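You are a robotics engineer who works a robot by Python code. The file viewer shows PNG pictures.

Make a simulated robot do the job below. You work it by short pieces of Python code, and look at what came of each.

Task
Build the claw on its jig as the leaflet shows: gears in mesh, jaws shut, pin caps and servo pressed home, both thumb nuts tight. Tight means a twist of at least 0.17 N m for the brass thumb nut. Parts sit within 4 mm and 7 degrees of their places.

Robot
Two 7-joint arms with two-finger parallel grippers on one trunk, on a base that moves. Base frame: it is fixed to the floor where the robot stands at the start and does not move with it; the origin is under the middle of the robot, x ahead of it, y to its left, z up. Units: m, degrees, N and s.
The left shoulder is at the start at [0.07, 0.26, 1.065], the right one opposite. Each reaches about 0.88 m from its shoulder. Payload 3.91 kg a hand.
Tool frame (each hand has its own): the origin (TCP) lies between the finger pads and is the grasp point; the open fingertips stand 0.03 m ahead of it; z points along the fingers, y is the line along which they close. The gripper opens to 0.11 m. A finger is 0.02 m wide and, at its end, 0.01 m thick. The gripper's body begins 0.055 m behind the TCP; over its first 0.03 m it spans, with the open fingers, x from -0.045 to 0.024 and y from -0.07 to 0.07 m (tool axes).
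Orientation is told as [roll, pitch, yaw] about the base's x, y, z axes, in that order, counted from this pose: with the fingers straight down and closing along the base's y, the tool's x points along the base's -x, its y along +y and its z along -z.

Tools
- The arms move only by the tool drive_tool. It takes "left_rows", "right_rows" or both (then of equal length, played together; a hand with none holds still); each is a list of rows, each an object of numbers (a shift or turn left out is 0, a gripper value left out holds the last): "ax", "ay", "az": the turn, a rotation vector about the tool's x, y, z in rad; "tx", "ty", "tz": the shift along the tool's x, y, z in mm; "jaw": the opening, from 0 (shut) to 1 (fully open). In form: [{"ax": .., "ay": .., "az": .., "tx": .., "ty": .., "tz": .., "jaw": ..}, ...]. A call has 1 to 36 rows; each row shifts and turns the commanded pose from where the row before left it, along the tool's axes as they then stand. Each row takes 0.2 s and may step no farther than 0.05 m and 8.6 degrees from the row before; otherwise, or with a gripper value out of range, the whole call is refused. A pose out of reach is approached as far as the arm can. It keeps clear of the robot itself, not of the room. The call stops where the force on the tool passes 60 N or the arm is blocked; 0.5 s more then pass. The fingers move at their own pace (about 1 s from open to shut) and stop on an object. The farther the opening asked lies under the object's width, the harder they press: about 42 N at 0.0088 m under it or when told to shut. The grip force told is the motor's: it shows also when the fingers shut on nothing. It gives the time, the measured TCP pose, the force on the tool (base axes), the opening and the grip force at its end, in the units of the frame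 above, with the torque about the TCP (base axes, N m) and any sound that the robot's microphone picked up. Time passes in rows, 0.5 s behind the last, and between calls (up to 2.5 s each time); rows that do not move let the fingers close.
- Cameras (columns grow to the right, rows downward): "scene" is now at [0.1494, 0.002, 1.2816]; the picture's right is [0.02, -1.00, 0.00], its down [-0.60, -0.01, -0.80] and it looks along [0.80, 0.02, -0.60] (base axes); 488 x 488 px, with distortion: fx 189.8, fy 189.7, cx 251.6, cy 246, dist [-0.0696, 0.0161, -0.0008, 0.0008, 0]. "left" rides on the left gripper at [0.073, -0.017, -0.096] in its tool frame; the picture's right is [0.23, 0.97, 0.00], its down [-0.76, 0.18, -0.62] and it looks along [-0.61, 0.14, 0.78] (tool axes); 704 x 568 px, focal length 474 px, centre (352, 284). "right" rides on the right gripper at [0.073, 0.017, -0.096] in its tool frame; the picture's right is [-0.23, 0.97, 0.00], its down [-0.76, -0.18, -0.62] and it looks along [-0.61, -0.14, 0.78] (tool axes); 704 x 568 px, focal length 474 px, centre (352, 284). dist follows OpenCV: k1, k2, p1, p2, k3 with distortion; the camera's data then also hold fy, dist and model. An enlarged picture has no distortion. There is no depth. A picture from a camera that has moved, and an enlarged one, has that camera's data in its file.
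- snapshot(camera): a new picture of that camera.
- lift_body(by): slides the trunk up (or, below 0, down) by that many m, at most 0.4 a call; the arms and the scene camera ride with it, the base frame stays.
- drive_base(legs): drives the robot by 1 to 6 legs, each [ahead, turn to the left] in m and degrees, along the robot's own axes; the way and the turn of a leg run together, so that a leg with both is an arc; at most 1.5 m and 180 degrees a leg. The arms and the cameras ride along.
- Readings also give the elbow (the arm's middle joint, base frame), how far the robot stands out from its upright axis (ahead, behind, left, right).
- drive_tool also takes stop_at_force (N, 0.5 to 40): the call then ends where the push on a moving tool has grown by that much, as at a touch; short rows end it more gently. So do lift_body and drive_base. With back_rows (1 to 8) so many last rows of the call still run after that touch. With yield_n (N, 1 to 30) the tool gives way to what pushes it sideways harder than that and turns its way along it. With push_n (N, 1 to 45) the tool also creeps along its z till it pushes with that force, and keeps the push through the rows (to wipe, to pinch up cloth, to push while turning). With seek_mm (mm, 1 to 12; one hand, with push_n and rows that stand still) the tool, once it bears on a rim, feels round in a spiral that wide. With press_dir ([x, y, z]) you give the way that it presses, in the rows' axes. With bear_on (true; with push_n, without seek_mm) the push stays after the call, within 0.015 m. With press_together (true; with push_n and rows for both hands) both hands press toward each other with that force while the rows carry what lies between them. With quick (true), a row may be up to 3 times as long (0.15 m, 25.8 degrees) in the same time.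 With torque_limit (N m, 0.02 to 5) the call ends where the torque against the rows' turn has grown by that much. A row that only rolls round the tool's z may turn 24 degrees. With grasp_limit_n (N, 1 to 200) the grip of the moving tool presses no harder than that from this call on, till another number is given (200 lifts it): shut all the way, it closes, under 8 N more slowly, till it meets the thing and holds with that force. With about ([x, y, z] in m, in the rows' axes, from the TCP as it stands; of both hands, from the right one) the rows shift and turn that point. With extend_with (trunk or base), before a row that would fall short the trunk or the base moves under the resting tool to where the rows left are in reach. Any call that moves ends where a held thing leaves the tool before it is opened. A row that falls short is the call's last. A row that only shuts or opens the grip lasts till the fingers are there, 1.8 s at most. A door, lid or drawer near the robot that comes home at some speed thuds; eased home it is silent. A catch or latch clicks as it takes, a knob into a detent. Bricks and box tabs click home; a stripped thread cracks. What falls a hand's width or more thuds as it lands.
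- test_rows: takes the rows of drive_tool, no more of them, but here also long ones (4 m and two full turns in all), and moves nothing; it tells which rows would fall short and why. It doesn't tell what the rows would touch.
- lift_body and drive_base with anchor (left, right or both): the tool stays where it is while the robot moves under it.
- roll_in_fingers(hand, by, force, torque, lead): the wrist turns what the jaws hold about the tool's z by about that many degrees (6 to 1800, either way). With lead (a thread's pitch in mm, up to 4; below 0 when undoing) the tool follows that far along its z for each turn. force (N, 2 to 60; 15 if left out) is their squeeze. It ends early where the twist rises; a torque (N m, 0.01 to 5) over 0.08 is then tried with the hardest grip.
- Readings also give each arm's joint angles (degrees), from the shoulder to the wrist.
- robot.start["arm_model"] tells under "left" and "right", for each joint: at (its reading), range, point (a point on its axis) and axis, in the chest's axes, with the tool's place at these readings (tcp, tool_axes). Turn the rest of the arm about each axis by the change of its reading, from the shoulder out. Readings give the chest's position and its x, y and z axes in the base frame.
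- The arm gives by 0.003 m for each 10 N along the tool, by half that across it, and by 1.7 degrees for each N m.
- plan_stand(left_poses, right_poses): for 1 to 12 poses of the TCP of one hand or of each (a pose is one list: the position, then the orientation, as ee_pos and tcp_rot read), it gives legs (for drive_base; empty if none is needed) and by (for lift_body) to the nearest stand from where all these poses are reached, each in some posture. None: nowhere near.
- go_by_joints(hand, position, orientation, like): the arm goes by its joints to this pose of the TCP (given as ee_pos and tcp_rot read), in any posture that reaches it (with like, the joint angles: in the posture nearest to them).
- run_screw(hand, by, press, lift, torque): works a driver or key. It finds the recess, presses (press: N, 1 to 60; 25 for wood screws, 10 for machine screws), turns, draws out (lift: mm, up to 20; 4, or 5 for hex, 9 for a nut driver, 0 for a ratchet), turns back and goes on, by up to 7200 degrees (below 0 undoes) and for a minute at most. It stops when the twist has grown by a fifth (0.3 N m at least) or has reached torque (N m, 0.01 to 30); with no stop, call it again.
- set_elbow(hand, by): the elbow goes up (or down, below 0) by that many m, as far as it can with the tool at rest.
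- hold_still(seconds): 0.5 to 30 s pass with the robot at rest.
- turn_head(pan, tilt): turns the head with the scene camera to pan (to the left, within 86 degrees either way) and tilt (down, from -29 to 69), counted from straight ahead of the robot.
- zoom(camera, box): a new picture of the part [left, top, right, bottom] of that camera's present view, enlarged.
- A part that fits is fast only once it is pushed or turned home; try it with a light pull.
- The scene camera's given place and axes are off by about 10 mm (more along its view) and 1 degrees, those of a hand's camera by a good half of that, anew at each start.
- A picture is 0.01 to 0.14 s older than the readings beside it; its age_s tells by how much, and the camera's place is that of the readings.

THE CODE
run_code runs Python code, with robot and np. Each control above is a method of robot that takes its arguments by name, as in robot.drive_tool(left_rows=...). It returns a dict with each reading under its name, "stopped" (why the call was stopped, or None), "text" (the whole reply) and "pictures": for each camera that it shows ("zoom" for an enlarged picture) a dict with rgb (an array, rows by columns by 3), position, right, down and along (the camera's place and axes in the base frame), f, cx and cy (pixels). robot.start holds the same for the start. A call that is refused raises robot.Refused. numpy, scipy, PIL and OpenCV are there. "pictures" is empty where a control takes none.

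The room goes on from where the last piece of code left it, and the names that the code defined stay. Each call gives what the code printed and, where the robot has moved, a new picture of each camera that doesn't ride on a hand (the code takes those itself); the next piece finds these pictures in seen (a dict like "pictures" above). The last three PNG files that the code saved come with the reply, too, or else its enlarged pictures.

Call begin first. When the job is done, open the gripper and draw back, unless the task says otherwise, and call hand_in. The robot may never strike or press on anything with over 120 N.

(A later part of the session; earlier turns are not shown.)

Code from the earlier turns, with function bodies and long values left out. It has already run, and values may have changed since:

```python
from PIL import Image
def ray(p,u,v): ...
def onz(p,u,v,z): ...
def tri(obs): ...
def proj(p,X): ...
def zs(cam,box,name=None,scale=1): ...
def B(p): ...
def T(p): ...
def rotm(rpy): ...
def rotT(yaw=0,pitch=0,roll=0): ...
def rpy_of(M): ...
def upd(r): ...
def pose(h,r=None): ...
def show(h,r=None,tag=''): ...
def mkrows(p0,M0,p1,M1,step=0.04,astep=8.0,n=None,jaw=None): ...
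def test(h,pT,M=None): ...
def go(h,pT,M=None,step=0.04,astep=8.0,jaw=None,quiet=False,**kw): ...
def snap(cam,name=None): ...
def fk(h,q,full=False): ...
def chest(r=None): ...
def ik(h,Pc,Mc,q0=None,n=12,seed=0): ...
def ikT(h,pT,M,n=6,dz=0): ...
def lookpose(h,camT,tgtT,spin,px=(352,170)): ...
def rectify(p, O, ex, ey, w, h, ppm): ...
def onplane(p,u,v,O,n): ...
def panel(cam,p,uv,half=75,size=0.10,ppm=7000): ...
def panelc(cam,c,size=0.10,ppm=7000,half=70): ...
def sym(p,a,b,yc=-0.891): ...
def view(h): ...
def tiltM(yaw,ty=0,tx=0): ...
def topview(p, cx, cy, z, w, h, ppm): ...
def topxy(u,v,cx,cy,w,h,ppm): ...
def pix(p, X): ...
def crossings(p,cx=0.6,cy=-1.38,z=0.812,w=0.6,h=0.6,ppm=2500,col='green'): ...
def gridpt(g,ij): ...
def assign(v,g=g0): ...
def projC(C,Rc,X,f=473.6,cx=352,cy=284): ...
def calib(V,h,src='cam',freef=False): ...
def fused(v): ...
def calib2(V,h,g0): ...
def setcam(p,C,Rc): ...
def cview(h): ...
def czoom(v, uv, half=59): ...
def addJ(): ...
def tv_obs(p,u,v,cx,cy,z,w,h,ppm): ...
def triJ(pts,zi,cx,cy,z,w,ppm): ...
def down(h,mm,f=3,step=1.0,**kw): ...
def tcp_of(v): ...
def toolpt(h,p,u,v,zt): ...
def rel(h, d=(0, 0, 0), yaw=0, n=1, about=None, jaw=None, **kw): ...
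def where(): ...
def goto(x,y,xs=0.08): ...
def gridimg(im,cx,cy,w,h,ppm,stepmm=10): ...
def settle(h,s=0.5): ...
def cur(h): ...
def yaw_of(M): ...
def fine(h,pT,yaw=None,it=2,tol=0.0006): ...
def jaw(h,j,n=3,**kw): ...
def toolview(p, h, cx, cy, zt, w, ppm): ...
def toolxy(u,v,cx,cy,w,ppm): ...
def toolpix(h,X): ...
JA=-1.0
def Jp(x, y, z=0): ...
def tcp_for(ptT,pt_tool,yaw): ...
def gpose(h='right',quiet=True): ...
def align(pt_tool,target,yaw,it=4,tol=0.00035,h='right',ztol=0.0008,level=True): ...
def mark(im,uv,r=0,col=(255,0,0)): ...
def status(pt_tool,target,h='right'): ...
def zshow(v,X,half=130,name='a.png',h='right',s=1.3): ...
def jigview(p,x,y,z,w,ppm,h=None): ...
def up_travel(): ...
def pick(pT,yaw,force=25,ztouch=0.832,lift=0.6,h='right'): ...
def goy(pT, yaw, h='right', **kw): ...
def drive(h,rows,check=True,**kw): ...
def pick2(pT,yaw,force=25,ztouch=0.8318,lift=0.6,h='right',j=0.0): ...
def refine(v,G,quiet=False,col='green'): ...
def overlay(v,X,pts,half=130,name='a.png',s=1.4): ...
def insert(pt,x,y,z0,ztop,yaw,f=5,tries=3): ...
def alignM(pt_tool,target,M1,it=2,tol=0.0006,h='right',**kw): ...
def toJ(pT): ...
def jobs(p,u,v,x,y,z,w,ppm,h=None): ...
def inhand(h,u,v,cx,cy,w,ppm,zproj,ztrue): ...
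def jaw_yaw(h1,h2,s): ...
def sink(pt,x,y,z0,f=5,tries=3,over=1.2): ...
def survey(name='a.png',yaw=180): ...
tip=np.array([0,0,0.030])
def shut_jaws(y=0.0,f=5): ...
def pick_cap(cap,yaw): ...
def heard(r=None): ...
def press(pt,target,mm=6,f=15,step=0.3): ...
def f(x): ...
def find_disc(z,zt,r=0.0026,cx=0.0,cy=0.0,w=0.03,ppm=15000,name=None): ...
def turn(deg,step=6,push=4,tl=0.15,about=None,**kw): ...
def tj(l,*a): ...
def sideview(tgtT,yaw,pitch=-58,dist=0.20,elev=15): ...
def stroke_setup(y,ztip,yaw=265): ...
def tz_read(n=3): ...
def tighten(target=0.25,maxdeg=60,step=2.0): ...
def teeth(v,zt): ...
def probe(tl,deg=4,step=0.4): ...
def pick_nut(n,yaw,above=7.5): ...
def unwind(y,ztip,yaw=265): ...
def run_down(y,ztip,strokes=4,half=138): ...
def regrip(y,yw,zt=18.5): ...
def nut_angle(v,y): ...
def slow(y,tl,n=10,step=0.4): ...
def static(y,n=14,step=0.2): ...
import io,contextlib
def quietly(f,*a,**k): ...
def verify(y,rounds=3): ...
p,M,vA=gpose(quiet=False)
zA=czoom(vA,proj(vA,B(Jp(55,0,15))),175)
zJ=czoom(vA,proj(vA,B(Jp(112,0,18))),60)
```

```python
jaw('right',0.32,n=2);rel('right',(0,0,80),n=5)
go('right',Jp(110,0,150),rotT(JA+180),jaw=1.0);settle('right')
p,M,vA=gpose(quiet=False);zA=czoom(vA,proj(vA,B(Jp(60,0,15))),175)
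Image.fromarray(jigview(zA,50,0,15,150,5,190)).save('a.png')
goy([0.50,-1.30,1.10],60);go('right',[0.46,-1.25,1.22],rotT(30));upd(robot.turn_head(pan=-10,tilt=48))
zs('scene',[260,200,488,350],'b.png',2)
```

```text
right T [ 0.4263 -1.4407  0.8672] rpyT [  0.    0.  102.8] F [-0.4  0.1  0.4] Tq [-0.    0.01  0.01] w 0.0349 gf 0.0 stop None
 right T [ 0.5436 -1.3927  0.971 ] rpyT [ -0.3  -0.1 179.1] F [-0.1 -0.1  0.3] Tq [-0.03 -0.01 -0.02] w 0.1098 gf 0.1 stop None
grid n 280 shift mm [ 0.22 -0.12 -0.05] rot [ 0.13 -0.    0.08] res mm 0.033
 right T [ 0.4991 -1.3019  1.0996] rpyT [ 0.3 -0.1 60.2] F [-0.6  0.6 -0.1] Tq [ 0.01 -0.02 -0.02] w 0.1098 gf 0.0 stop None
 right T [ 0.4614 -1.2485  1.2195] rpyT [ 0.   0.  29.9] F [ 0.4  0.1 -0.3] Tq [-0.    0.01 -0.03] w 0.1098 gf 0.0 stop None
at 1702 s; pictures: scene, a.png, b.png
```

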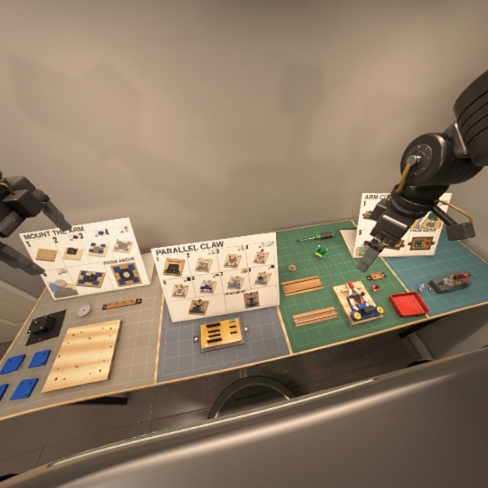

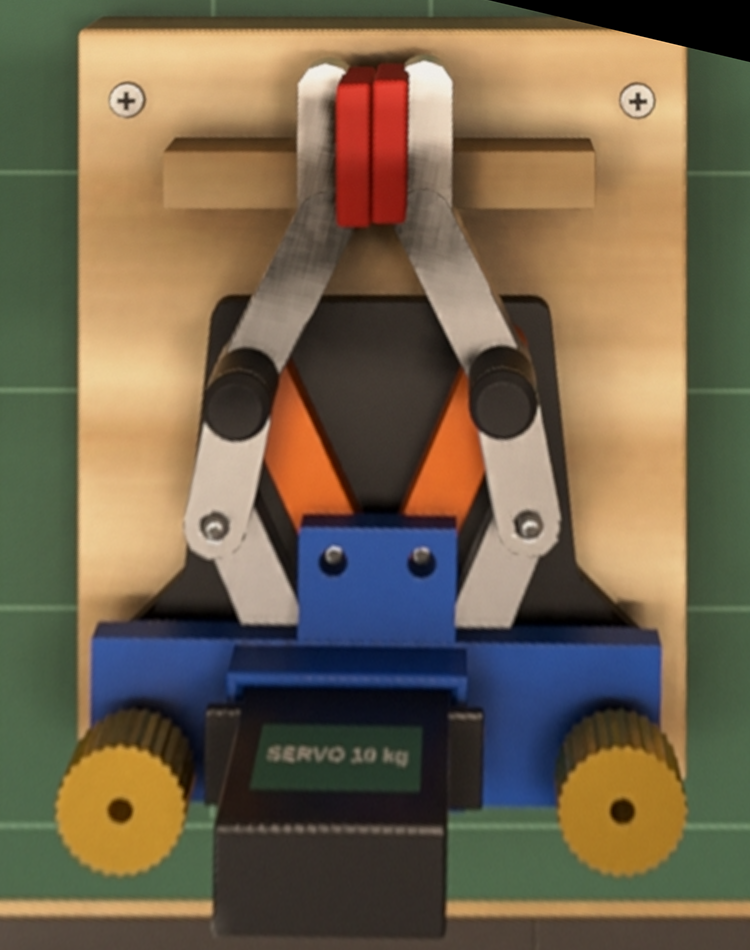

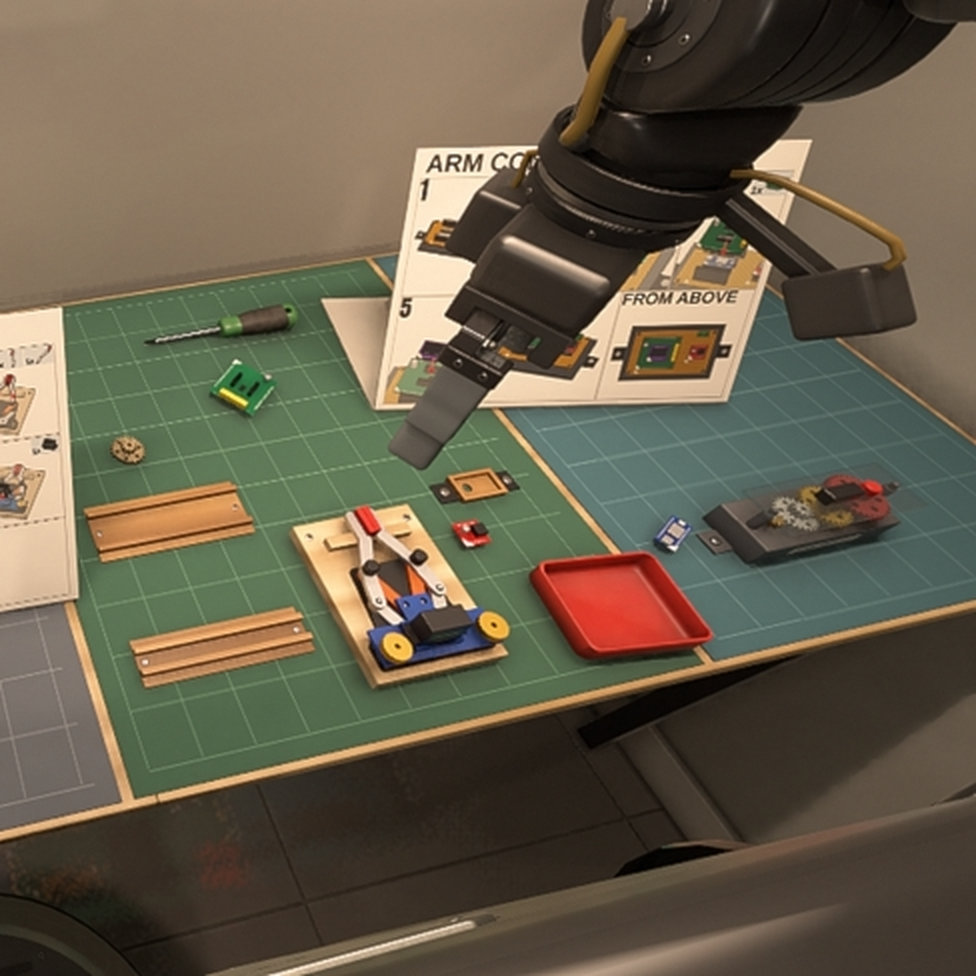

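Request:
hand_in()

```text
Handed in.
```

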